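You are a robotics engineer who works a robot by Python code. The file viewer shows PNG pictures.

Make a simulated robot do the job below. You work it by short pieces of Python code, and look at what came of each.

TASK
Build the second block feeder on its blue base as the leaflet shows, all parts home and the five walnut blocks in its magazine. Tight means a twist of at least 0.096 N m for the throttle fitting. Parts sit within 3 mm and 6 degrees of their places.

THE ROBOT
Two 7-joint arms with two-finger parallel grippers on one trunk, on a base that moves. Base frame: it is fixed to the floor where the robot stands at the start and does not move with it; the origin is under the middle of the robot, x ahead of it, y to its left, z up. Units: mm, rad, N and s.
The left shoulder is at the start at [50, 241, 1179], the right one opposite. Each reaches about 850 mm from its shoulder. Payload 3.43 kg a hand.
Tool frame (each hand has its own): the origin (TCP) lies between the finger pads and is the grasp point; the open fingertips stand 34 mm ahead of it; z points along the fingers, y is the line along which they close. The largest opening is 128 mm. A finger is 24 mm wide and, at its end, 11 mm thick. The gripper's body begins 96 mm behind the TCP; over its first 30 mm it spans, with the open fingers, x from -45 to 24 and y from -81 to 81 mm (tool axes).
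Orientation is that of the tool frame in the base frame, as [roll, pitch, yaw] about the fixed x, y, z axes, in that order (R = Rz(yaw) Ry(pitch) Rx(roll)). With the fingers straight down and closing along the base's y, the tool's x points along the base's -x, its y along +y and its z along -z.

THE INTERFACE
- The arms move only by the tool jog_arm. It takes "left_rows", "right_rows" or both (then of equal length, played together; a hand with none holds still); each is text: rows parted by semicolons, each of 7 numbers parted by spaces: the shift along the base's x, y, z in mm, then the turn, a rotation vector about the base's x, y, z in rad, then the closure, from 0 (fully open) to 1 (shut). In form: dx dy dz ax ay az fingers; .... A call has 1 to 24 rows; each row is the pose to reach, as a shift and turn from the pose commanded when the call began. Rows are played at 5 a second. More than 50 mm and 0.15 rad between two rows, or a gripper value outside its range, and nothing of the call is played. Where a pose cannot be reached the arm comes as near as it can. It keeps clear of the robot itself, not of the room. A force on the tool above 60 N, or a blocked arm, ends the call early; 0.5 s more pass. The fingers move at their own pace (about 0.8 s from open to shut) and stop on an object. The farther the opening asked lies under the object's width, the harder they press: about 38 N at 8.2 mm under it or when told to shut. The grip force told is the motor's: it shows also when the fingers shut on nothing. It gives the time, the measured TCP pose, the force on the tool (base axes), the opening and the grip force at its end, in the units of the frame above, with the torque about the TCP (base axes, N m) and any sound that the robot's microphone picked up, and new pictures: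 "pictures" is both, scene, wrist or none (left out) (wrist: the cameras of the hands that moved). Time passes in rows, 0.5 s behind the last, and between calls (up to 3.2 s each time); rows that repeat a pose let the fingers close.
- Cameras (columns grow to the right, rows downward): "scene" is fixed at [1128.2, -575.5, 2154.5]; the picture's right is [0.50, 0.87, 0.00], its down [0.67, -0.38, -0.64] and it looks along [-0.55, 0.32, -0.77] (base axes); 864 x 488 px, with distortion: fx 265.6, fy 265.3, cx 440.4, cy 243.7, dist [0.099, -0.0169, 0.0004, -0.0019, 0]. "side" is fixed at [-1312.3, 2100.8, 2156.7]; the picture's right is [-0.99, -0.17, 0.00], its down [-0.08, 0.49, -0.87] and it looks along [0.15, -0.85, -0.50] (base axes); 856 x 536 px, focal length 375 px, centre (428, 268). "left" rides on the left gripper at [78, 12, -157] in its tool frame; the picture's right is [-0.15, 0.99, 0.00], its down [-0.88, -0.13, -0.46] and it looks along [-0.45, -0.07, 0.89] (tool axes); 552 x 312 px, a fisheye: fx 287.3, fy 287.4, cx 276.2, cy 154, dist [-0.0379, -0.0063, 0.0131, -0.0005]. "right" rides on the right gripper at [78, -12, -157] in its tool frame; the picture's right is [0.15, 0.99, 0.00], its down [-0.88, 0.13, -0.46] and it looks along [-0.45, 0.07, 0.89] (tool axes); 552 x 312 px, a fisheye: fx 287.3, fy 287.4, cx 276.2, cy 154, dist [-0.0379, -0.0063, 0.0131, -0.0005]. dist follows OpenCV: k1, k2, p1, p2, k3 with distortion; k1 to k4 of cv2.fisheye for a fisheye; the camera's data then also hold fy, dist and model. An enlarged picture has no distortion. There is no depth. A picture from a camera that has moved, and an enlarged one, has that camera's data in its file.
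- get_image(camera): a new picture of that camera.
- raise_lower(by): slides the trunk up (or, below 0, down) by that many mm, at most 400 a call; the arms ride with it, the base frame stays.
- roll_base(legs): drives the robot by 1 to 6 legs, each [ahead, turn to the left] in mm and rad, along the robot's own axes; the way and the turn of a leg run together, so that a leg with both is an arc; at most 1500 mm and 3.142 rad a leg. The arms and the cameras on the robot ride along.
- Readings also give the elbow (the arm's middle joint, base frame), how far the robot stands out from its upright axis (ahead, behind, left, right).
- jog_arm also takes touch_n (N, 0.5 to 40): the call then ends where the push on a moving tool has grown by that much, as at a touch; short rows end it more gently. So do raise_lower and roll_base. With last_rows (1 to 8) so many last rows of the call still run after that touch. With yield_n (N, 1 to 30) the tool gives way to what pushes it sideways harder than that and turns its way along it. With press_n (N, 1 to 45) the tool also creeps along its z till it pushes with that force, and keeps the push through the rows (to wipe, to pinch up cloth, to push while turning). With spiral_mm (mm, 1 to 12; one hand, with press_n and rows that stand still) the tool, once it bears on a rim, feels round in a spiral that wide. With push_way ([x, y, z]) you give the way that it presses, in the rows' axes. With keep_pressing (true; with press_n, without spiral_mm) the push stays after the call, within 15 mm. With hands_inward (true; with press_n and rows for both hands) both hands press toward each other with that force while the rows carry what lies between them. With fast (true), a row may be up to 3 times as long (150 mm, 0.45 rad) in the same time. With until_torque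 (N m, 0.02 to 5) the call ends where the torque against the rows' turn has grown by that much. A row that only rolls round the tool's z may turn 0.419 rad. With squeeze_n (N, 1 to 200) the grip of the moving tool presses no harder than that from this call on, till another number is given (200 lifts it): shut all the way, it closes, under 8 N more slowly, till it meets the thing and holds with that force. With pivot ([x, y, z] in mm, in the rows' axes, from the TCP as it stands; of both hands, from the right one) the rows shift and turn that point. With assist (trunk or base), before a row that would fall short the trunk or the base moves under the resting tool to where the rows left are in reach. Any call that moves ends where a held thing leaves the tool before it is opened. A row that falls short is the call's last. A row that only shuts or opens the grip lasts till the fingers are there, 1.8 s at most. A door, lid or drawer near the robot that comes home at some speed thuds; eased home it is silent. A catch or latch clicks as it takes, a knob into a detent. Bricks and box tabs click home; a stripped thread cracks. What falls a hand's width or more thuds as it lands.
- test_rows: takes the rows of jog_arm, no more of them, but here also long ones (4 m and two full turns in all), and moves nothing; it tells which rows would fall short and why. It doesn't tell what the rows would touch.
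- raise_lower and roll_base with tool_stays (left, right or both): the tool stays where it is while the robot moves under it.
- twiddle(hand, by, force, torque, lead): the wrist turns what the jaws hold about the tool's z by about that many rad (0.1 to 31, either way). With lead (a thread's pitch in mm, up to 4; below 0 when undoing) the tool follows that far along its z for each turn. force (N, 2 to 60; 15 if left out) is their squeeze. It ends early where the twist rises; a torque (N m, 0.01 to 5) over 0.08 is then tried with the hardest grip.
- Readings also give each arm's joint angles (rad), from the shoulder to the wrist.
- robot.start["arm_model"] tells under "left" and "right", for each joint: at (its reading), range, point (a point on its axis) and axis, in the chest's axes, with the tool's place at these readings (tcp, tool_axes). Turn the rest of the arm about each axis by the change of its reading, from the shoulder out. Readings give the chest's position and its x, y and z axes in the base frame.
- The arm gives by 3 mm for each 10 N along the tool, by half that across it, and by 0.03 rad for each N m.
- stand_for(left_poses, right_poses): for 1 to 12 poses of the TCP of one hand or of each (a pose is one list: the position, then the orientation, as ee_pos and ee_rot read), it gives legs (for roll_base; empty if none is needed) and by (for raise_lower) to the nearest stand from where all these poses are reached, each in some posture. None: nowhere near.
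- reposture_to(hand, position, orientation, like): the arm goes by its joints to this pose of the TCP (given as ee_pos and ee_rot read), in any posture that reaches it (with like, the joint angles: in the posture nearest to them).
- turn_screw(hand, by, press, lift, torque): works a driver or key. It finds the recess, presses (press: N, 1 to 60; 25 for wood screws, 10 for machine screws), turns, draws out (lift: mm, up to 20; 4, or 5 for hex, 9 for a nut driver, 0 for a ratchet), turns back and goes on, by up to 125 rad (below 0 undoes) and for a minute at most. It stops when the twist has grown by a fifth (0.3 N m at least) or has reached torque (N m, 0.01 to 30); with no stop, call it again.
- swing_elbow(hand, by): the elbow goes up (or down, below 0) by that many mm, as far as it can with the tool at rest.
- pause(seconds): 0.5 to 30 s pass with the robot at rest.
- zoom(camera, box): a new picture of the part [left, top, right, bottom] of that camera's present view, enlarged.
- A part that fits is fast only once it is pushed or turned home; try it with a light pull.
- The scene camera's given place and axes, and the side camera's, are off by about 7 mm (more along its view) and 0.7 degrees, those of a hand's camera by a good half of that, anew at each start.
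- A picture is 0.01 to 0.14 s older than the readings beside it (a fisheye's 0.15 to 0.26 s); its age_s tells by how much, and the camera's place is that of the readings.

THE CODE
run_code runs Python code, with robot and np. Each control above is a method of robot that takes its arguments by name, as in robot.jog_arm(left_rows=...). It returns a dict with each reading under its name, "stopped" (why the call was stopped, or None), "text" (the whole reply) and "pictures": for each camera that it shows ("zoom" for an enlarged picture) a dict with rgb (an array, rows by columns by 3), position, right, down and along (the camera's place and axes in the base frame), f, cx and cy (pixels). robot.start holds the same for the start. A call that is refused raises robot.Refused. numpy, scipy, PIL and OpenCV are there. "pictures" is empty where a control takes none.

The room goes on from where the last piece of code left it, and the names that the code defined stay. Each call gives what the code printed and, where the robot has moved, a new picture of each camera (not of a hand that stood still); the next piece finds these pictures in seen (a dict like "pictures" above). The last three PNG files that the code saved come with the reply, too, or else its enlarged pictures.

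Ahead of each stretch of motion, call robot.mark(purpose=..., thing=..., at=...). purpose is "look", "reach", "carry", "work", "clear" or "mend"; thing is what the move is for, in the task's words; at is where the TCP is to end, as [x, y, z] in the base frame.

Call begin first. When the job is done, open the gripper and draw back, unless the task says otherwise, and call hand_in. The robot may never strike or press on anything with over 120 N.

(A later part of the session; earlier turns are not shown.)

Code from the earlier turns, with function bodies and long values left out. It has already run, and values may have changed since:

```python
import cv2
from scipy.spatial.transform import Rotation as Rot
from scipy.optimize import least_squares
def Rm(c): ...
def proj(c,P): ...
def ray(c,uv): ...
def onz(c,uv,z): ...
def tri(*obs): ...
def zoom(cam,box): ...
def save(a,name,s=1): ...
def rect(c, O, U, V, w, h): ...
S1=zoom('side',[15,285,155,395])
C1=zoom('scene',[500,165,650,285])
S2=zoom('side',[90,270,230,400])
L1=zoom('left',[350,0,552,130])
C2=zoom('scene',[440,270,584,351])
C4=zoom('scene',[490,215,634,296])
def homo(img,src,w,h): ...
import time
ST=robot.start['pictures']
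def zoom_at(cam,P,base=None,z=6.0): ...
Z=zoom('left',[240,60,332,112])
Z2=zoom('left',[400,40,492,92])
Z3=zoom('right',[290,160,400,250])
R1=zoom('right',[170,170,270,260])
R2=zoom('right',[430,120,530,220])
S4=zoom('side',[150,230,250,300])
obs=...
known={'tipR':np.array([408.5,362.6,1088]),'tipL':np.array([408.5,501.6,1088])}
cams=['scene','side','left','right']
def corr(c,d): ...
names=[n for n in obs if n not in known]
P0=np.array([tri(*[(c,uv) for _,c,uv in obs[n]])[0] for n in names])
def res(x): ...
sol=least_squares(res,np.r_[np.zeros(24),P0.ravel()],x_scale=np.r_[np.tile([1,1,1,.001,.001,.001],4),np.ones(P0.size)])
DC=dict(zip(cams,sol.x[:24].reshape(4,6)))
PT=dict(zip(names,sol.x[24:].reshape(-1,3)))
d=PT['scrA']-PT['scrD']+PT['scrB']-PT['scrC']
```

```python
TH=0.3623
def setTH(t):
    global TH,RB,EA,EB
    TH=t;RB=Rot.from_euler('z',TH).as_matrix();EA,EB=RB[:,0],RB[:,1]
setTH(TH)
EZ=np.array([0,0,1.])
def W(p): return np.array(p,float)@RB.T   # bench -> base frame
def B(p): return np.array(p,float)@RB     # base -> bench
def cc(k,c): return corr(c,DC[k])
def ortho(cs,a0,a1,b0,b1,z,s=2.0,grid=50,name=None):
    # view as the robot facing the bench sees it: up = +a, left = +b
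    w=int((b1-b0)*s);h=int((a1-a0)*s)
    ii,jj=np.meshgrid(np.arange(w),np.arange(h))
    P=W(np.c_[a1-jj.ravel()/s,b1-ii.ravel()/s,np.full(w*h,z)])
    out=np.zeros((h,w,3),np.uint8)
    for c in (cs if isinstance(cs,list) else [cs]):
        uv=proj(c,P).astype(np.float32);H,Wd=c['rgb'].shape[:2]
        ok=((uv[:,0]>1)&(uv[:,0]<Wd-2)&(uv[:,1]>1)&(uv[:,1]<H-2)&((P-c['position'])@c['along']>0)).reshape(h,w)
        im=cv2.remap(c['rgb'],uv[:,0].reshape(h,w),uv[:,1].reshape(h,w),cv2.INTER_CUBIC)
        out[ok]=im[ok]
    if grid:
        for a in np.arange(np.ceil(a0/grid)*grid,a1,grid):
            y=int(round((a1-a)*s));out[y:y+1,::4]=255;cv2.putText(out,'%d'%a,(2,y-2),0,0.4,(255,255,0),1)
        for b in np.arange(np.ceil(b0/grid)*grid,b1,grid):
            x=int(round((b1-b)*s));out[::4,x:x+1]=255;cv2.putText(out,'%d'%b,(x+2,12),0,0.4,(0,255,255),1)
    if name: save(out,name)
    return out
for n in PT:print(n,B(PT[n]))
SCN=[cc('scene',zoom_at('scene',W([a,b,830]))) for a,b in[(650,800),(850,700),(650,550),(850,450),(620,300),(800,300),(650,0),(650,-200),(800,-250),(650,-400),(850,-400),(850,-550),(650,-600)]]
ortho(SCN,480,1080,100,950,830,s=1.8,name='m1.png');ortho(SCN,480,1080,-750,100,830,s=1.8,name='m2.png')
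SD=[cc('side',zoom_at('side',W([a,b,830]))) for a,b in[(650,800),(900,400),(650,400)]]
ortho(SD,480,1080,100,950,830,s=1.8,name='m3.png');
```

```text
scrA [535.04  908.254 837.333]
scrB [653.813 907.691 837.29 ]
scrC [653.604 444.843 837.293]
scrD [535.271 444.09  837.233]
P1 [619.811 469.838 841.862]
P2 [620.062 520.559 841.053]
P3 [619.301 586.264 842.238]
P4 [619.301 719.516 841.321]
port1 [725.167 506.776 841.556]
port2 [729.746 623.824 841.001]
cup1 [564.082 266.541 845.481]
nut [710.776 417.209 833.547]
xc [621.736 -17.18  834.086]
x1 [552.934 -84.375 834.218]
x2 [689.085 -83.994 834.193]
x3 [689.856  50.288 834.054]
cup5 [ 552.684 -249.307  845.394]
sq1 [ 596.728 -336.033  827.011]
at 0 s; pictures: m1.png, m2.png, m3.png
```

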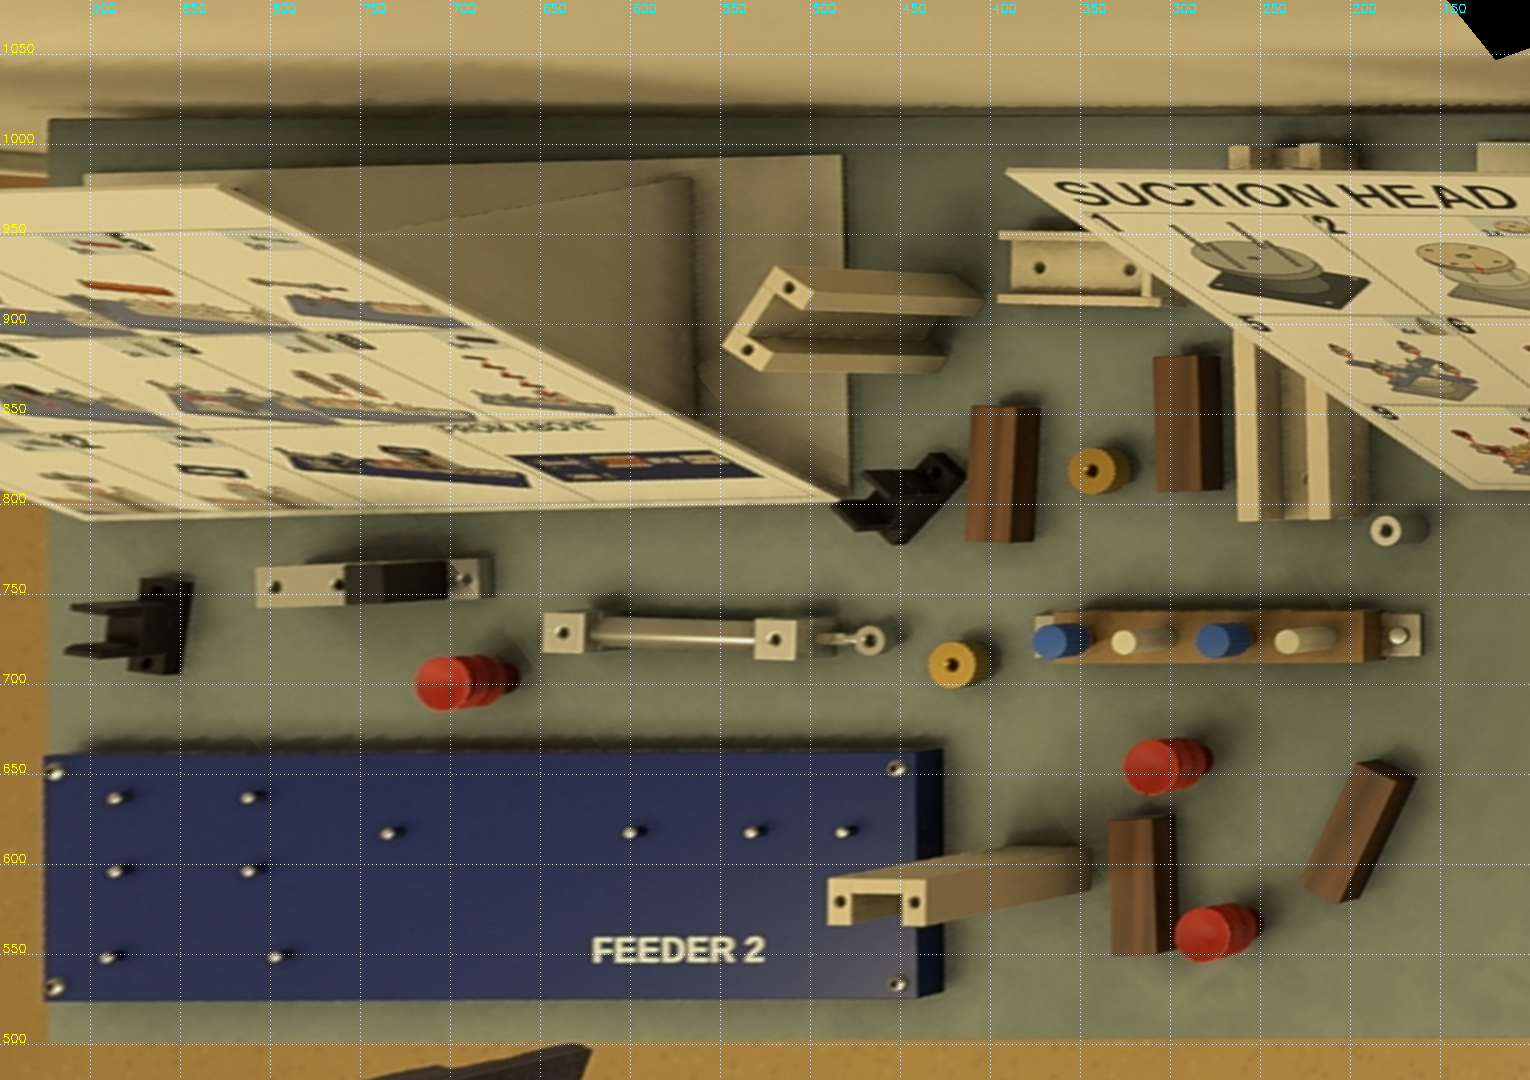

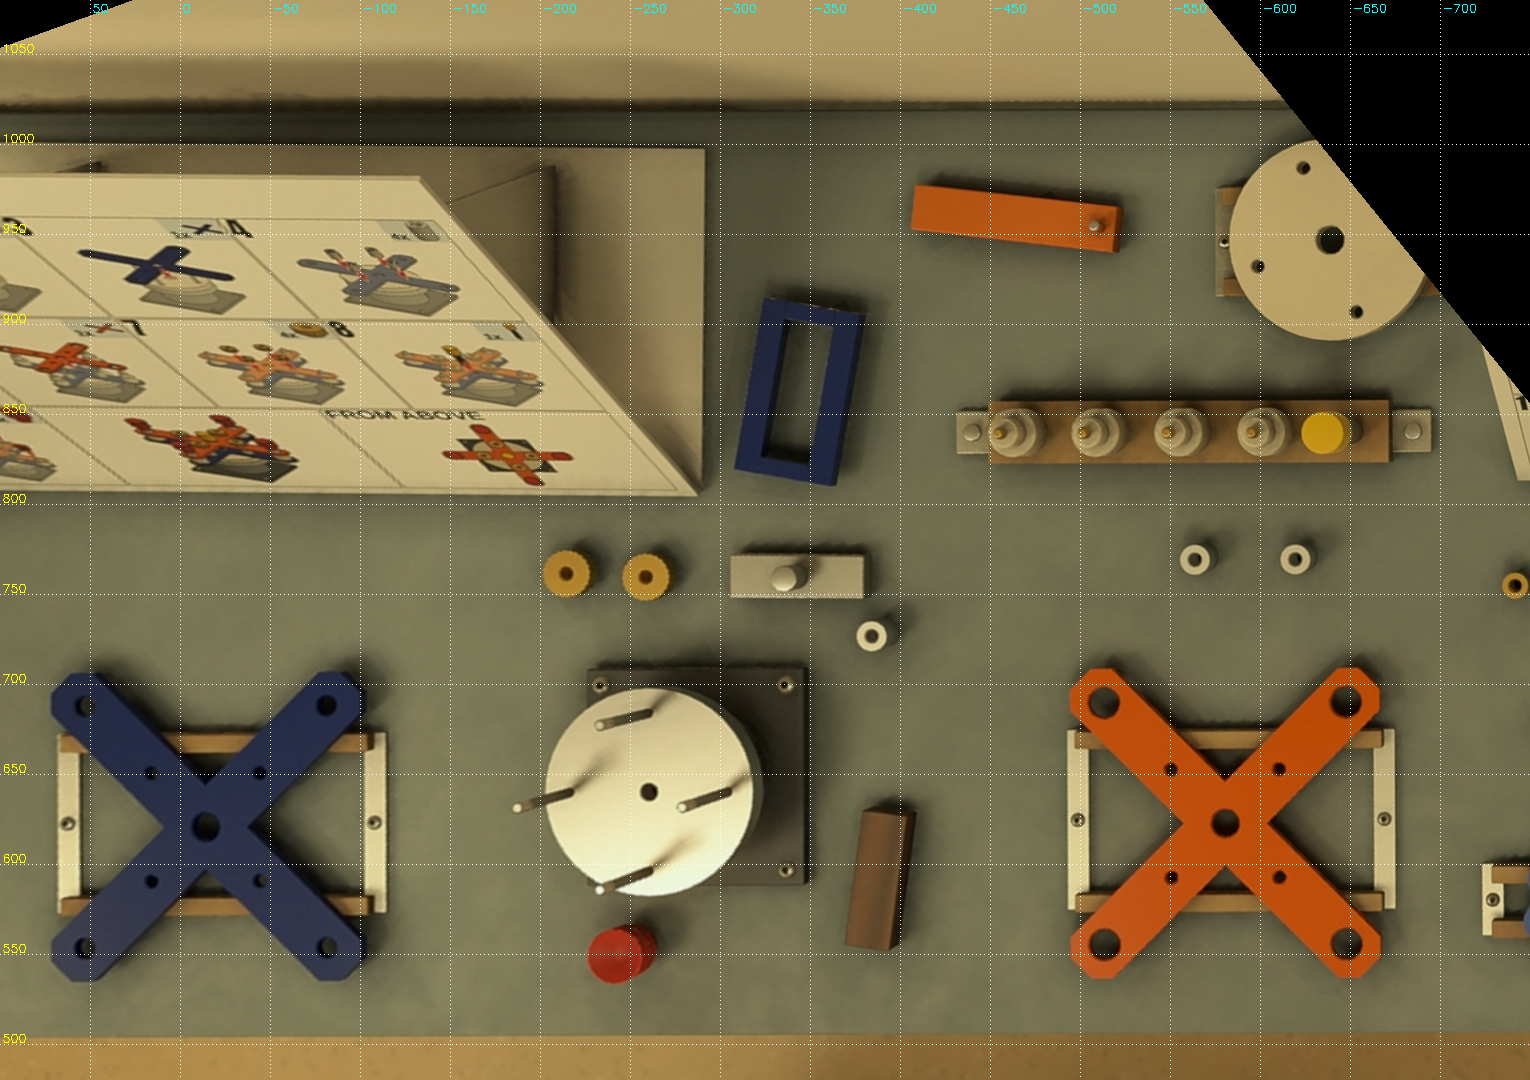

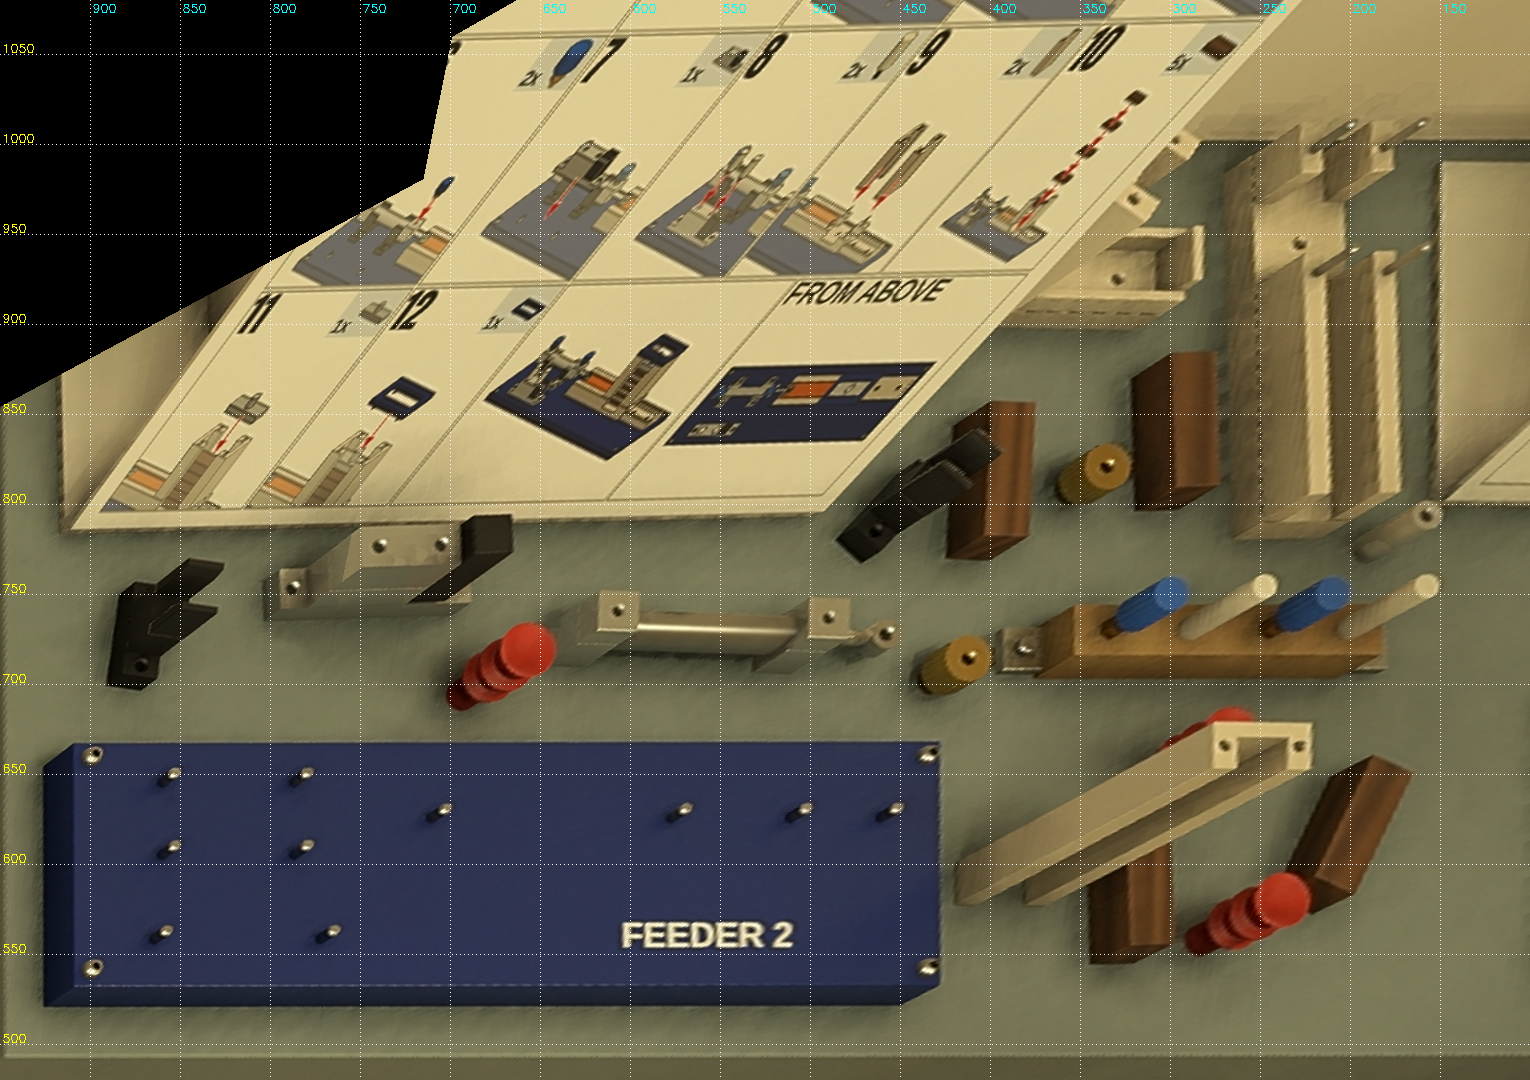

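```python
A1=cc('side',zoom('side',[220,200,400,390]));A2=cc('scene',zoom('scene',[360,150,520,310]));A3=cc('side',zoom('side',[0,380,250,536]))
def drawz(c,pts,name,col=(0,255,0)):
    im=c['rgb'].copy()
    for p in pts:
        q=proj(c,np.array(p))
        cv2.polylines(im,[np.round(q*16).astype(np.int32)],False,col,1,cv2.LINE_AA,4)
    save(im,name)
def circ(y,r=100,x=4,z=100): 
    t=np.linspace(0,2*np.pi,40);return np.c_[x+r*np.cos(t),np.full(40,y),z+r*np.sin(t)]
def box(x0,x1,y0,y1,z): return [[x0,y0,z],[x1,y0,z],[x1,y1,z],[x0,y1,z],[x0,y0,z]]
pp=[circ(250),circ(-250),box(-150,150,-200,200,820)]
drawz(A1,pp,'a1.png');drawz(A2,pp,'a2.png')
drawz(A3,[W([[a,0,0],[a,1500,0]]) for a in (1000,1050,1100)],'a3.png')
```

```text
at 0 s; pictures: a1.png, a2.png, a3.png
```

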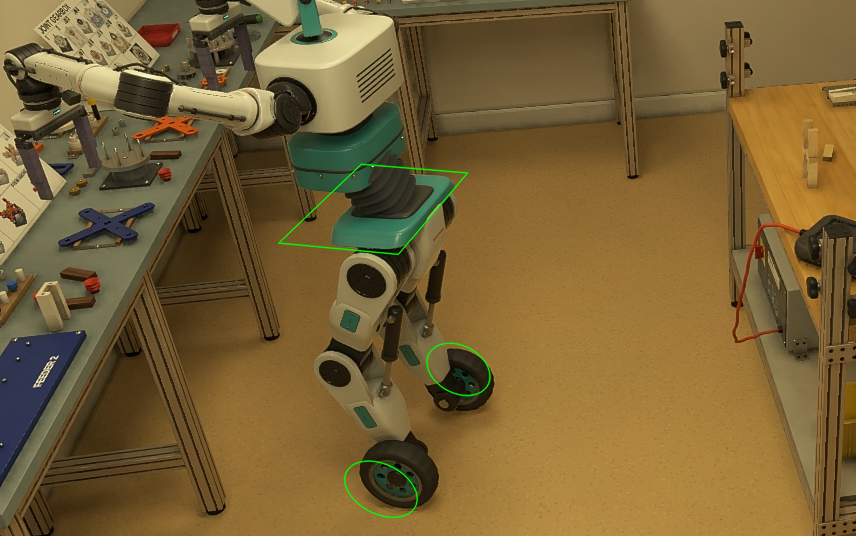

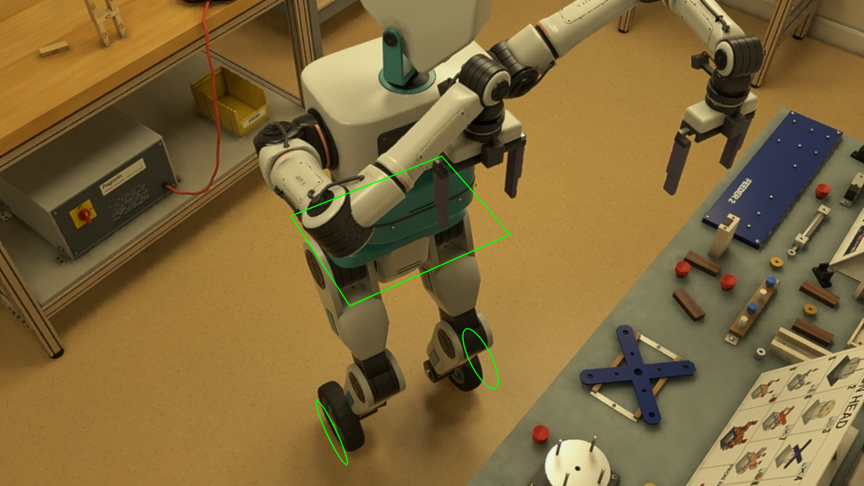

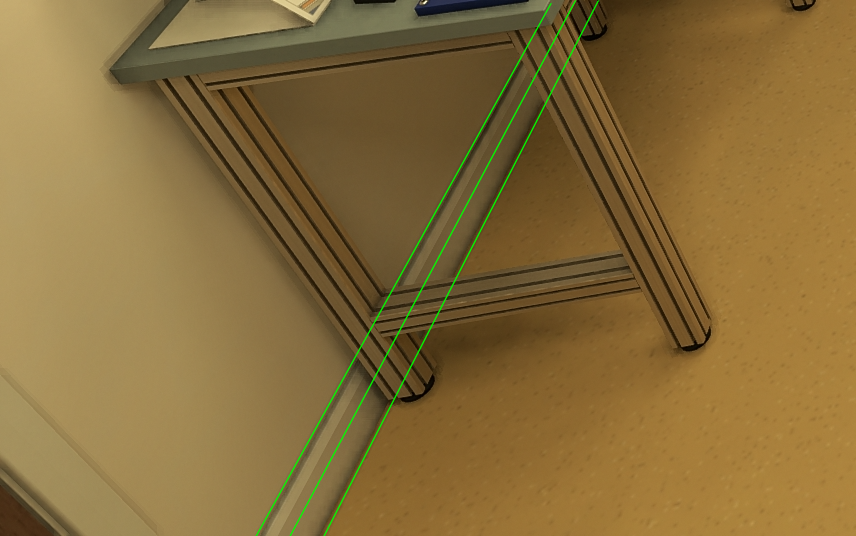

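```python
AM=robot.start['arm_model']
def fk(q,h='right',full=False):
    m=AM[h];T=np.eye(4);pts=[]
    for i in range(7):
        ax=np.array(m['axis'][i]);ax=ax/np.linalg.norm(ax);p=np.array(m['point'][i])
        pts.append(T[:3,:3]@p+T[:3,3])
        Ri=Rot.from_rotvec(ax*(q[i]-m['at'][i])).as_matrix();Ti=np.eye(4);Ti[:3,:3]=Ri;Ti[:3,3]=p-Ri@p;T=T@Ti
    P=T[:3,:3]@np.array(m['tcp'])+T[:3,3];Rt=T[:3,:3]@np.array(m['tool_axes']).T
    return (P,Rt,pts) if full else (P,Rt)
def Rdown(psi):  # psi (deg, bench frame): where the tool's x (camera side) points; result in the base frame
    p=np.radians(psi)+TH;x=np.array([np.cos(p),np.sin(p),0]);z=-EZ
    return np.c_[x,np.cross(z,x),z]
RNG=np.array(AM['right']['range'])
def ik(Pb,psi,stand,q0,zc=1178.2,R=None):
    a,b,phi=stand;Rc=Rot.from_euler('z',np.radians(phi)+TH).as_matrix();C=W([a,b,zc])
    P=Rc.T@(W(Pb)-C);Rt=Rc.T@(Rdown(psi) if R is None else R)
    def f(q):
        p,r,pts=fk(q,full=True)
        return np.r_[p-P,300*Rot.from_matrix(r@Rt.T).as_rotvec(),0.002*(pts[3][2]-80),0.05*(q-q0)]
    s=least_squares(f,np.clip(q0,RNG[:,0]+.02,RNG[:,1]-.02),bounds=(RNG[:,0]+.01,RNG[:,1]-.01))
    return s.x,np.linalg.norm(s.fun[:6]),B(C+Rc@fk(s.x,full=True)[2][3])
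poses=[('guide up',(870,235,1000),180),('guide',(870,235,860),180),('g place',(620,653,875),90),('tray',(930,350,860),90),('t place',(620,495,875),90),('clip2',(800,440,865),135),('c place',(620,795,880),180),('clip1',(735,868,865),180),('c place',(620,870,880),180)]
for stand in [(234,419,62),(253,467,50)]:
    q=np.array(AM['right']['at']);print(stand)
    for n,p,psi in poses:
        q,e,el=ik(p,psi,stand,q);print('  ',n,np.round(q,2),round(e,1),np.round(el))
print(robot.stand_for(right_poses=[list(W(p))+list(Rot.from_matrix(Rdown(psi)).as_euler('xyz')) for n,p,psi in poses]))
sc,sd=cc('scene',ST['scene']),cc('side',ST['side'])
for uv in[(450,404),(541,452),(197,482),(234,381)]: print('floor',B(onz(sd,uv,0)))
for uv in[(315,266),(573,166)]: print('floor',B(onz(sc,uv,0)))
```

```text
(234, 419, 62)
   guide up [ 1.18  2.27 -1.3   1.76 -1.33  1.5  -2.55] 0.0 [ 611.   83. 1253.]
   guide [ 1.01  2.14 -1.65  1.74 -1.33  0.99 -2.54] 0.0 [ 650.  109. 1257.]
   g place [ 1.98  0.84 -2.3   2.08 -1.52  1.08  0.64] 0.0 [ 762.  429. 1252.]
   tray [ 0.6   1.84 -1.14  1.53 -1.3   1.07 -0.81] 0.0 [ 725.  181. 1236.]
   t place [-0.11  0.94  0.01  2.5  -2.04  2.    0.3 ] 8.4 [692. 231. 995.]
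   clip2 [-1.14  1.29  0.97  2.05 -1.76  1.46 -1.03] 0.0 [ 710.  156. 1139.]
   c place [-1.14  2.56  0.82  1.71 -1.25  0.97 -1.15] 47.1 [ 727.  494. 1277.]
   clip1 [-1.14  2.56  0.69  1.42 -1.07  0.89 -1.51] 93.3 [ 729.  493. 1275.]
   c place [-1.14  2.56  0.85  1.64 -1.22  0.92 -1.22] 100.6 [ 727.  494. 1277.]
(253, 467, 50)
   guide up [ 1.06  2.08 -1.14  1.76 -1.34  1.5  -2.55] 0.0 [ 611.   83. 1252.]
   guide [ 0.77  1.98 -1.37  1.74 -1.34  0.99 -2.55] 0.0 [ 649.  109. 1256.]
   g place [ 1.91  0.64 -2.2   2.08 -1.53  1.08  0.64] 0.0 [ 761.  428. 1252.]
   tray [ 1.25  1.61 -1.53  1.53 -1.55  1.3  -0.78] 0.0 [ 713.  157. 1176.]
   t place [ 0.17  0.94 -0.34  2.5  -2.04  2.    0.3 ] 8.3 [691. 231. 995.]
   clip2 [-0.29  1.85 -0.17  2.05 -1.53  1.04 -1.  ] 0.0 [ 726.  191. 1252.]
   c place [-1.14  2.56  0.92  1.88 -1.34  0.93 -1.14] 92.5 [ 750.  439. 1278.]
   clip1 [-1.14  2.56  0.83  1.62 -1.22  0.86 -1.45] 136.3 [ 751.  438. 1277.]
   c place [-1.14  2.56  0.95  1.82 -1.31  0.88 -1.2 ] 147.3 [ 750.  439. 1279.]
{'stopped': None, 'text': 'legs: [[0.0, 1.447], [604.7, 0.0], [0.0, -0.4]]\nby: -200.0', 'legs': [[0.0, 1.447], [604.7, 0.0], [0.0, -0.4]], 'by': -200.0, 'pictures': {}}
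floor [-1002.605   652.577     0.   ]
floor [-1467.161  1124.363     0.   ]
floor [574.348 904.403   0.   ]
floor [552.109 117.887   0.   ]
floor [-1015.989  -541.108     0.   ]
floor [ 279.743 2576.984    0.   ]
at 0 s; pictures: scene, side
```

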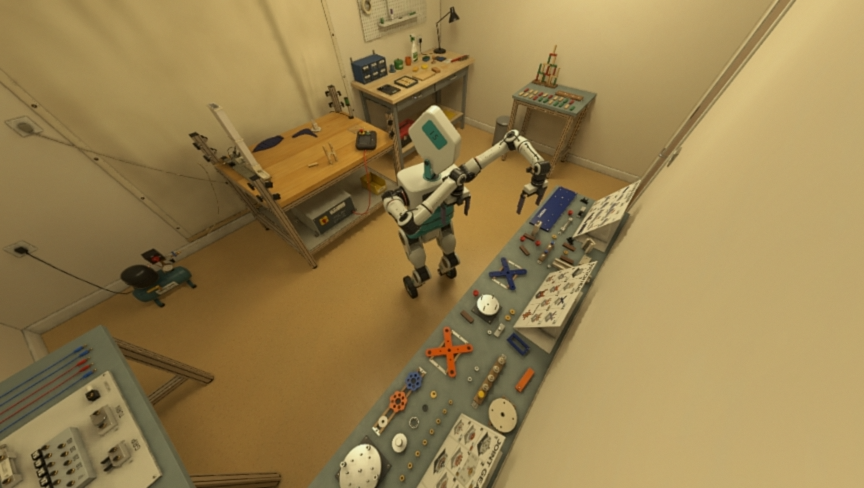

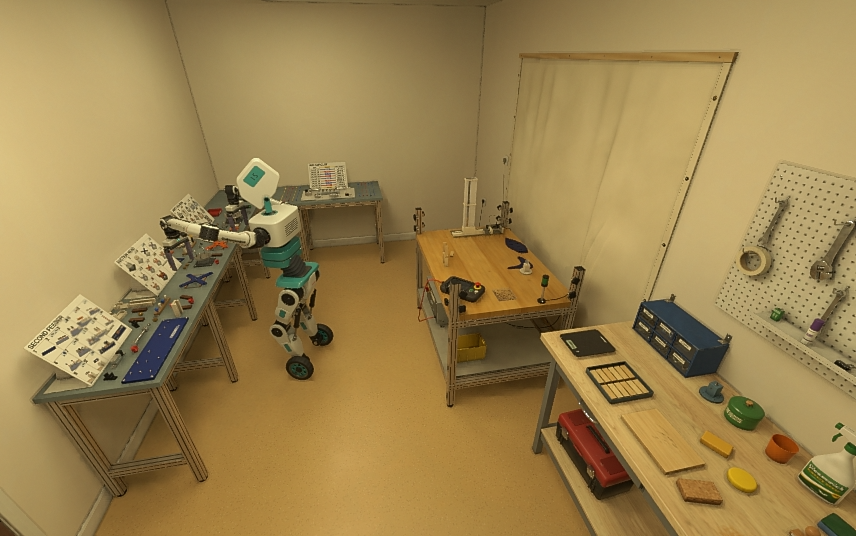

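```python
q=np.array(AM['right']['at'])
for q4 in(0.035,0.3,0.6,1,1.5,2,2.3,2.51):
    q[3]=q4;pts=fk(q,full=True)[2];print(q4,np.linalg.norm(pts[5]-pts[1]).round(1),end='; ')
print()
def ikbest(Pb,psi,stand,zc=1178.2,R=None):
    best=None
    for q0 in([1.5,0.6,-1.5,1.6,-1.5,1.4,0],[1.2,1.2,-1.5,1.6,-1.5,1.4,-1.5],[1.6,0,-1.5,1.0,-1.5,1.4,-1]):
        r=ik(Pb,psi,stand,np.array(q0),zc,R)
        if best is None or r[1]<best[1]-.3: best=r
    return best
def centre(sh,phi):
    c,s=np.cos(np.radians(phi)),np.sin(np.radians(phi));return (sh[0]-(50*c+241*s),sh[1]-(50*s-241*c),phi)
for sh,phi,zc in [((460,335),40,1178),((450,345),40,1120),((455,330),45,1100)]:
    stand=centre(sh,phi);print(np.round(stand),zc)
    for n,p,psi in poses:
        q,e,el=ikbest(p,psi,stand,zc);print('  ',n,np.round(q,2),round(e,1),np.round(el))
```

```text
0.035 610.6; 0.3 609.2; 0.6 594.6; 1 554.6; 1.5 473.7; 2 363.4; 2.3 285.9; 2.51 227.7; 
[267. 487.  40.] 1178
   guide up [ 0.75  1.89 -0.8   1.73 -1.34  1.51 -2.52] 0.0 [ 615.   75. 1249.]
   guide [ 0.37  1.83 -0.88  1.71 -1.38  1.05 -2.51] 0.0 [ 647.   95. 1242.]
   g place [ 1.88  0.45 -2.14  2.   -1.48  1.07  0.58] 0.0 [ 748.  422. 1255.]
   tray [ 2.12  1.28 -2.56  1.48 -1.36  1.14 -0.79] 0.0 [ 721.  171. 1217.]
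   t place [ 2.04  0.93 -2.4   2.48 -1.75  1.09  0.6 ] 0.0 [ 754.  266. 1253.]
   clip2 [ 2.18  1.24 -2.56  2.   -1.56  1.13 -1.  ] 0.0 [ 724.  179. 1229.]
   c place [ 1.84  0.03 -2.15  1.41 -1.16  1.08 -1.25] 0.0 [ 687.  535. 1251.]
   clip1 [ 1.62 -0.28 -2.56  0.42 -0.6   1.26 -1.92] 0.0 [ 624.  599. 1176.]
   c place [ 1.82 -0.27 -2.35  0.94 -0.8   1.11 -1.52] 0.0 [ 619.  595. 1238.]
[257. 497.  40.] 1120
   guide up [ 0.72  1.87 -0.6   1.62 -1.34  1.7  -2.56] 0.0 [ 611.   89. 1192.]
   guide [ 0.59  1.86 -0.91  1.69 -1.36  1.24 -2.56] 0.0 [ 621.   94. 1188.]
   g place [ 1.89  0.57 -1.96  2.05 -1.42  1.27  0.52] 0.0 [ 747.  394. 1198.]
   tray [ 2.29  1.31 -2.56  1.46 -1.36  1.32 -0.83] 0.0 [ 701.  168. 1167.]
   t place [ 2.23  1.06 -2.33  2.5  -1.51  1.23  0.44] 2.1 [ 725.  232. 1210.]
   clip2 [ 2.38  1.3  -2.56  2.   -1.47  1.31 -1.07] 0.0 [ 699.  167. 1175.]
   c place [ 1.84  0.15 -1.95  1.46 -1.26  1.28 -1.23] 0.0 [ 698.  516. 1195.]
   clip1 [ 1.77 -0.19 -2.43  0.58 -0.68  1.31 -1.88] 0.0 [ 632.  593. 1164.]
   c place [ 1.84 -0.13 -2.07  1.02 -1.05  1.29 -1.44] 0.0 [ 641.  580. 1191.]
[249. 465.  45.] 1100
   guide up [ 0.86  1.92 -0.67  1.63 -1.33  1.77 -2.51] 0.0 [ 622.   78. 1173.]
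   guide [ 0.79  1.93 -1.06  1.73 -1.36  1.3  -2.51] 0.0 [ 624.   79. 1171.]
   g place [ 1.9   0.62 -1.91  2.   -1.39  1.33  0.53] 0.0 [ 750.  390. 1178.]
   tray [ 2.42  1.41 -2.56  1.49 -1.44  1.44 -0.78] 0.0 [ 707.  152. 1134.]
   t place [ 2.18  1.13 -2.18  2.49 -1.45  1.35  0.48] 0.0 [ 738.  226. 1175.]
   clip2 [ 2.47  1.38 -2.56  2.01 -1.47  1.42 -1.03] 0.0 [ 709.  157. 1145.]
   c place [ 1.84  0.2  -1.91  1.39 -1.25  1.35 -1.24] 0.0 [ 696.  510. 1176.]
   clip1 [ 1.72 -0.18 -2.39  0.38 -0.73  1.43 -1.92] 0.0 [ 620.  592. 1129.]
   c place [ 1.83 -0.1  -2.05  0.92 -1.05  1.36 -1.47] 0.0 [ 633.  575. 1170.]
at 0 s; pictures: none, as the robot has not moved
```

```python
lc=[tri((cc('scene',C1),a),(cc('side',S1),b)) for a,b in[((684,69),(113,308)),((622,220),(390,44)),((432,292),(646,216)),((517,152),(446,493))]]
for p in lc:print(B(p[0]),p[1])
LC=[p[0] for p in lc]
def planeview(cs,O,U,V,w,h):
    ii,jj=np.meshgrid(np.arange(w),np.arange(h))
    P=np.array(O)+ii.reshape(-1,1)*np.array(U)+jj.reshape(-1,1)*np.array(V)
    out=np.zeros((h,w,3),np.uint8)
    for c in cs:
        uv=proj(c,P).astype(np.float32);H,Wd=c['rgb'].shape[:2]
        ok=((uv[:,0]>1)&(uv[:,0]<Wd-2)&(uv[:,1]>1)&(uv[:,1]<H-2)&((P-c['position'])@c['along']>0)).reshape(h,w)
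        im=cv2.remap(c['rgb'],uv[:,0].reshape(h,w),uv[:,1].reshape(h,w),cv2.INTER_CUBIC);out[ok]=im[ok]
    return out
tiles=[cc('left',zoom('left',[l,t,l+50,t+50])) for t in range(100,262,40) for l in (430,465,502)]
U=(LC[2]-LC[3]);V=(LC[2]-LC[1]);O=LC[2]-U-V
img=planeview(tiles,O+0.35*U+0.1*V,U/2600,V/1840,1700,1680);save(img,'leaf2.png')
```

```text
[ 941.217  909.511 1083.804] [0.17, 0.17]
[ 958.123  491.175 1087.881] [8.84, 8.84]
[801.183 486.254 827.56 ] [2.2, 2.2]
[791.521 907.213 826.593] [1.35, 1.35]
at 0 s; pictures: leaf2.png
```

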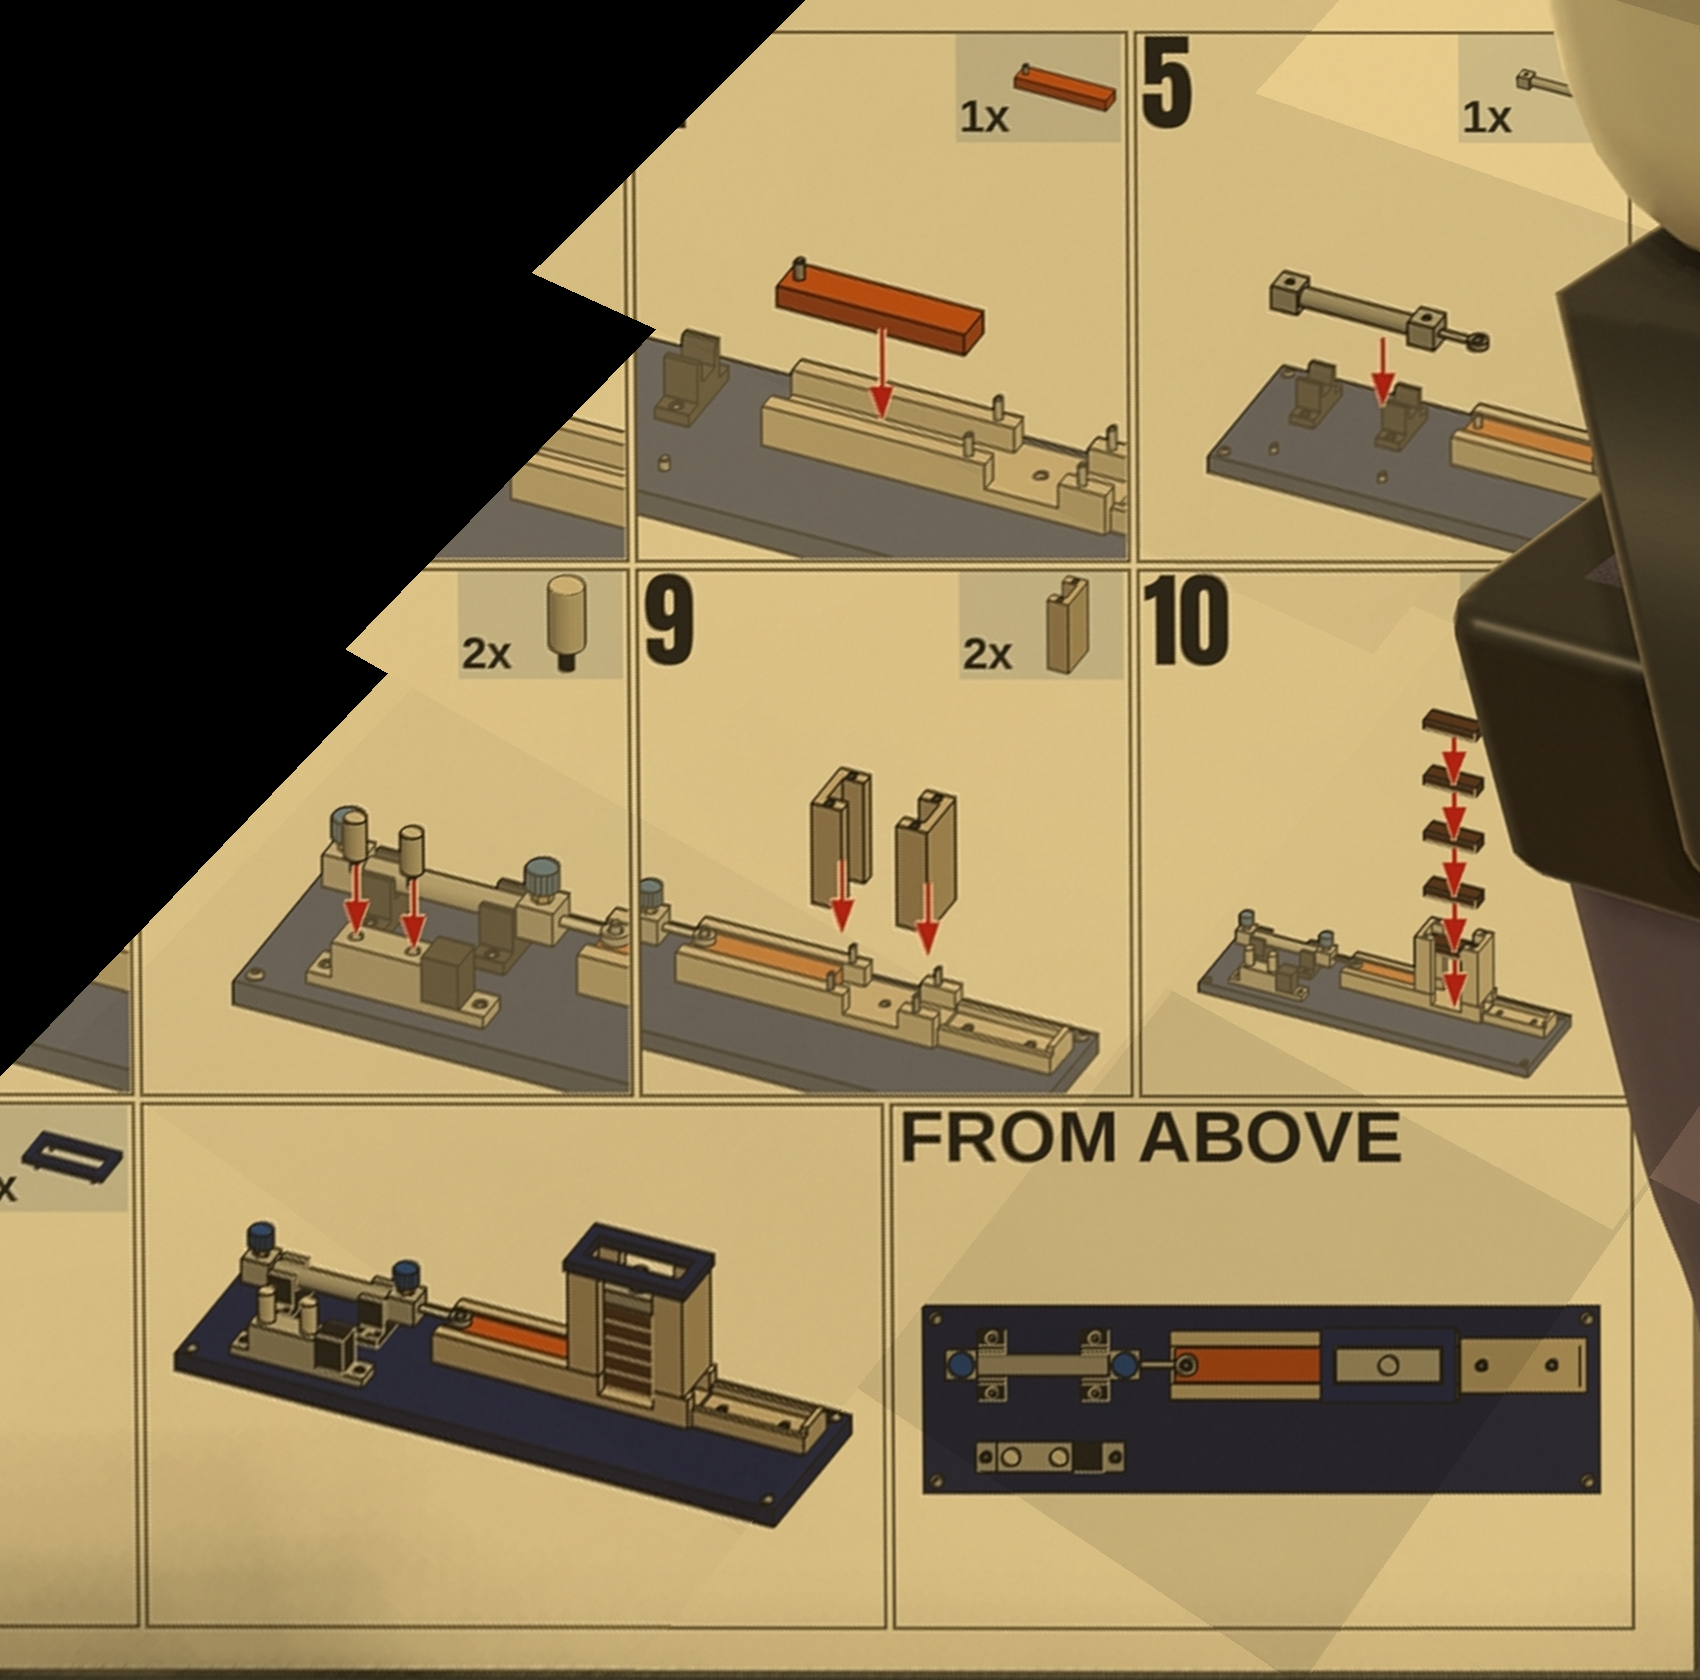

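```python
LEAFTILES=tiles
LOG=[];CUR=robot.start
def upd(r,show=True):
    global CUR
    CUR=r;LOG.append({k:v for k,v in r.items() if k!='pictures'})
    if show:
        P,R=pose();rv=tiltof(R)
        print('t=%.1f stop=%s TCP(b)=%s psi=%.2f tilt=%s F(b)=%s T(b)=%s w=%.1f g=%.1f'%(r['clock'],r['stopped'],np.round(B(P),2),psiof(R),np.round(rv,2),np.round(B(r['right_contact_force']),1),np.round(B(r['right_torque']),2),r['right_width'],r['right_grip_force']))
        print('   q',np.round(r['right_joint angles'],2),'elbow',np.round(B(r['right_elbow'])),'chest',np.round(B(r['chest position']),1))
        known=('clock','left_','right_','trunk','robot x','stands','chest')
        for l in r['text'].split('\n'):
            if l and not l.startswith(known): print('   >',l)
    return r
def pose(r=None,h='right'):
    r=r or CUR
    return np.array(r[h+'_ee_pos'],float),Rot.from_euler('xyz',r[h+'_ee_rot']).as_matrix()
def psiof(R):
    x=B(R[:,0]);return np.degrees(np.arctan2(x[1],x[0]))
def tiltof(R): return np.degrees(B(R[:,2])[:2])
def basepose(r=None):
    x,y,h=(r or CUR)['robot x, y, heading'];p=B([x,y,0]);return p[0],p[1],np.degrees(h-TH)
def simlegs(s,legs):
    a,b,h=s;h=np.radians(h)
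    for d,t in legs:
        if abs(t)<1e-6: a+=d*np.cos(h);b+=d*np.sin(h)
        else: a+=d/t*(np.sin(h+t)-np.sin(h));b-=d/t*(np.cos(h+t)-np.cos(h));h+=t
    return np.array([a,b,np.degrees(h)])
s0=basepose();tgt=np.array(centre((432,290),42));print(s0,tgt)
f=lambda x:[[0,x[0]],[x[1],0],[150,x[2]]]
x=least_squares(lambda x:simlegs(s0,f(x))-tgt,[1.4,350,-.4]).x;legs=[[float(a),float(b)] for a,b in f(x)];print(legs)
robot.mark(purpose='reach',thing='guide channel of the feeder',at=list(W([875,232,862])))
r=upd(robot.roll_base(legs=legs));print(basepose(),r['text'])
```

```text
(np.float64(2.844467924583501), np.float64(-3.2169865131852253), np.float64(-20.35719046099815)) [233.582 435.641  42.   ]
[[0.0, 1.5040723985455327], [349.1493707024526, 0.0], [150.0, -0.4157341127079053]]
t=7.5 stop=None TCP(b)=[ 459.3   642.41 1171.3 ] psi=-138.44 tilt=[0.07 0.01] F(b)=[0.1 0.1 0.1] T(b)=[-0.    0.04 -0.01] w=127.7 g=0.1
   q [ 1.88  0.14 -1.12  1.76 -1.14  1.97 -1.37] elbow [ 668.  465. 1284.] chest [ 234.3  437.2 1178. ]
(np.float64(232.94847511175104), np.float64(441.06944798195894), np.float64(41.80873031069617)) clock: 7.5
left_ee_pos: [-129.6, 1053.4, 1122.8]
left_ee_rot: [3.141, 0.001, -2.052]
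left_contact_force: [0.1, -0.3, -0.1]
left_torque: [-0.02, 0.0, -0.02]
left_width: 127.9
left_grip_force: 0.0
left_joint angles: [-0.283, 2.135, 0.414, 1.649, 2.114, -1.6, 0.284]
left_elbow: [-325.3, 827.1, 1338.4]
right_ee_pos: [201.8, 763.5, 1171.3]
right_ee_rot: [-3.141, 0.001, -2.054]
right_contact_force: [0.1, 0.1, 0.1]
right_torque: [-0.02, 0.04, -0.01]
right_width: 127.7
right_grip_force: 0.1
right_joint angles: [1.883, 0.143, -1.119, 1.756, -1.141, 1.974, -1.368]
right_elbow: [459.7, 671.6, 1283.6]
trunk travel left (down, up): [-350.0, 51.0]
robot x, y, heading: [61.5, 495.0, 1.092]
stands out: [454.0, 280.0, 568.0, 327.0]
chest position: [64.1, 491.9, 1178.0]
chest axes: [[0.4644, 0.8856, -0.0004], [-0.8856, 0.4644, 0.0003], [0.0004, 0.0002, 1.0]]
at 7 s; pictures: scene, right, left, side
```

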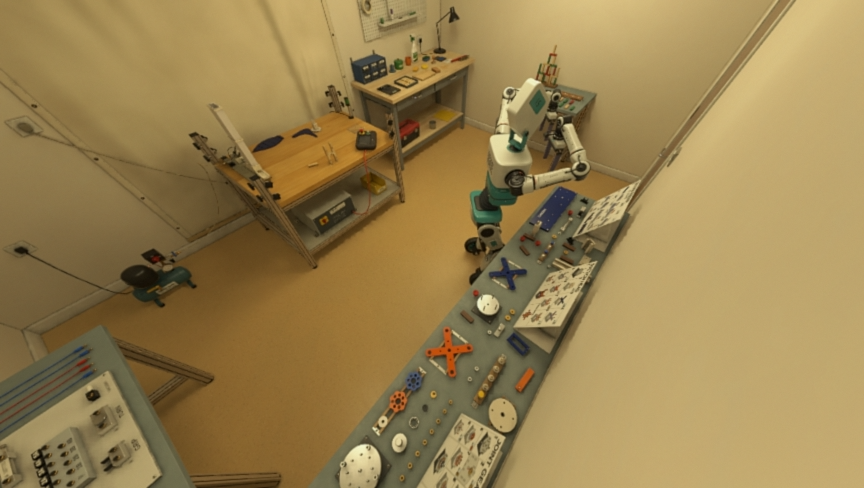

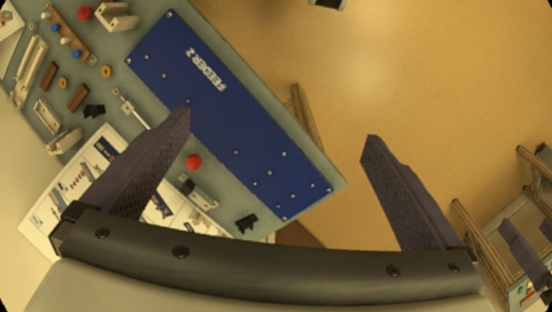

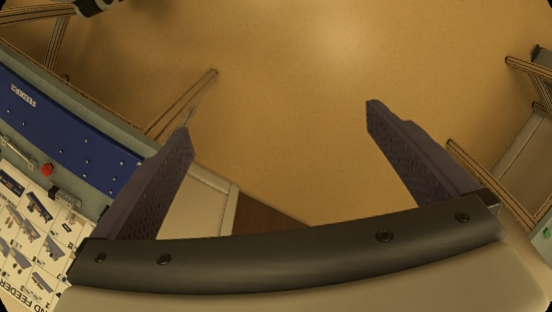

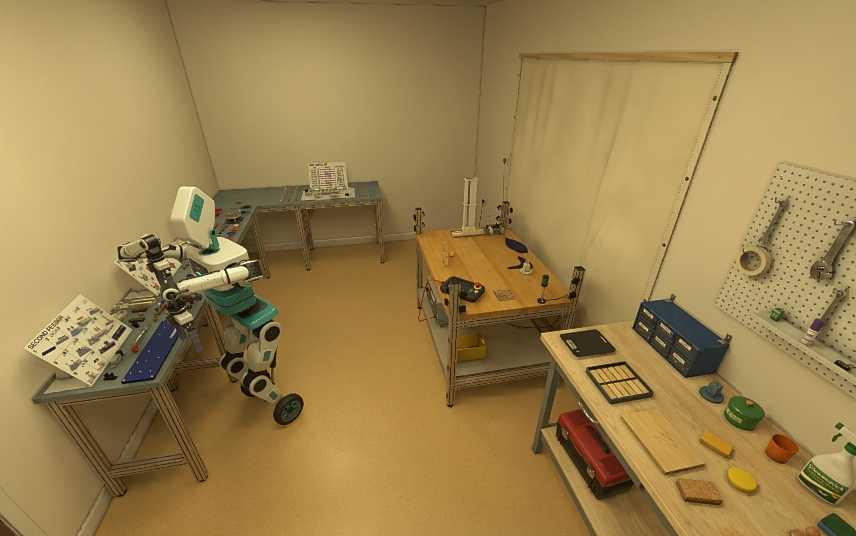

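```python
VIEWS={}
HC={'right':np.zeros(6),'left':np.zeros(6)}   # hand camera correction in camera axes: shift, turn
def hcorr(c,d,e=None):
    c=dict(c);M=Rm(c).T
    U,_,Vt=np.linalg.svd(M);M=U@Vt
    pos=c['position']+M@d[:3];M=M@Rot.from_rotvec(d[3:]).as_matrix()
    if e is not None:
        pos=pos+e[:3];M=Rot.from_rotvec(e[3:]).as_matrix()@M
    c['position']=pos;c['right'],c['down'],c['along']=M.T;return c
class View:
    def __init__(s,name,hand='right',us=None,vs=None):
        s.name=name;s.hand=hand;r=robot.get_image(camera=hand);s.raw=r['pictures'][hand]
        s.P,s.R=pose(CUR,hand);s.e=np.zeros(6);s.width=CUR[hand+'_width']
        us=us if us is not None else np.linspace(0,472,8);vs=vs if vs is not None else (0,66,132,198)
        s.tiles=[zoom(hand,[l,t,l+80,t+80]) for t in vs for l in us];VIEWS[name]=s
    def cam(s,c=None): return hcorr(c or s.raw,HC[s.hand],s.e)
    def sample(s,P):
        P=np.asarray(P,float);c0=s.cam();Q=(P-c0['position'])@Rm(c0).T
        return s.sampleQ(Q)
    def sampleQ(s,Q):
        n=len(Q);best=np.full(n,1e9);idx=np.full(n,-1);x=Q[:,0]/Q[:,2];y=Q[:,1]/Q[:,2];out=np.zeros((n,3),np.uint8)
        for i,t in enumerate(s.tiles):
            u=t['f']*x+t['cx'];v=t['f']*y+t['cy'];H,Wd=t['rgb'].shape[:2];d=np.maximum(abs(u-Wd/2+.5)/(Wd/2),abs(v-H/2+.5)/(H/2))
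            m=(d<best)&(d<.995)&(Q[:,2]>0);best[m]=d[m];idx[m]=i
        for i in np.unique(idx):
            if i<0: continue
            t=s.tiles[i];m=np.where(idx==i)[0];k=len(m);pad=(-k)%1000
            u=np.r_[t['f']*x[m]+t['cx'],np.zeros(pad)].astype(np.float32).reshape(-1,1000);v=np.r_[t['f']*y[m]+t['cy'],np.zeros(pad)].astype(np.float32).reshape(-1,1000)
            out[m]=cv2.remap(t['rgb'],u,v,cv2.INTER_CUBIC,borderMode=cv2.BORDER_REPLICATE).reshape(-1,3)[:k]
        return out
    def top(s,a0,a1,b0,b1,z,sc=4.0,grid=10,name=None,gain=1.0,lines=None):
        w=int(round((b1-b0)*sc));h=int(round((a1-a0)*sc));ii,jj=np.meshgrid(np.arange(w),np.arange(h))
        out=s.sample(W(np.c_[a1-jj.ravel()/sc,b1-ii.ravel()/sc,np.full(w*h,z)])).reshape(h,w,3)
        if gain!=1: out=(255*(out/255.)**(1/gain)).astype(np.uint8)
        out=np.ascontiguousarray(out)
        if grid:
            for a in np.arange(np.ceil(a0/grid)*grid,a1,grid):
                y=int(round((a1-a)*sc))
                if y<h: out[y,::6]=255;cv2.putText(out,'%g'%a,(2,y-2),0,0.38,(255,255,0),1)
            for b in np.arange(np.ceil(b0/grid)*grid,b1,grid):
                x=int(round((b1-b)*sc))
                if x<w: out[::6,x]=255;cv2.putText(out,'%g'%b,(x+2,11),0,0.38,(0,255,255),1)
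        if lines is not None:
            C=B(s.cam()['position'])
            for L in lines:
                L=np.array(L,float);q=C+(L-C)*((z-C[2])/(L[:,2]-C[2]))[:,None]
                cv2.polylines(out,[np.round(np.c_[(b1-q[:,1])*sc,(a1-q[:,0])*sc]*16).astype(np.int32)],False,(0,255,0),1,cv2.LINE_AA,4)
        if name: save(out,name)
        return out
    def dirQ(s,Pb):
        c0=s.cam();Q=(W(Pb)-c0['position'])@Rm(c0).T;return Q/np.linalg.norm(Q)
t0=time.time();V1=View('V1');print(time.time()-t0)
V1.top(500,820,420,940,840,sc=3.2,grid=20,name='v.png');V1.top(520,1030,130,520,840,sc=2.6,grid=20,name='v2.png');
```

```text
69.1272177696228
at 7 s; pictures: v.png, v2.png
```

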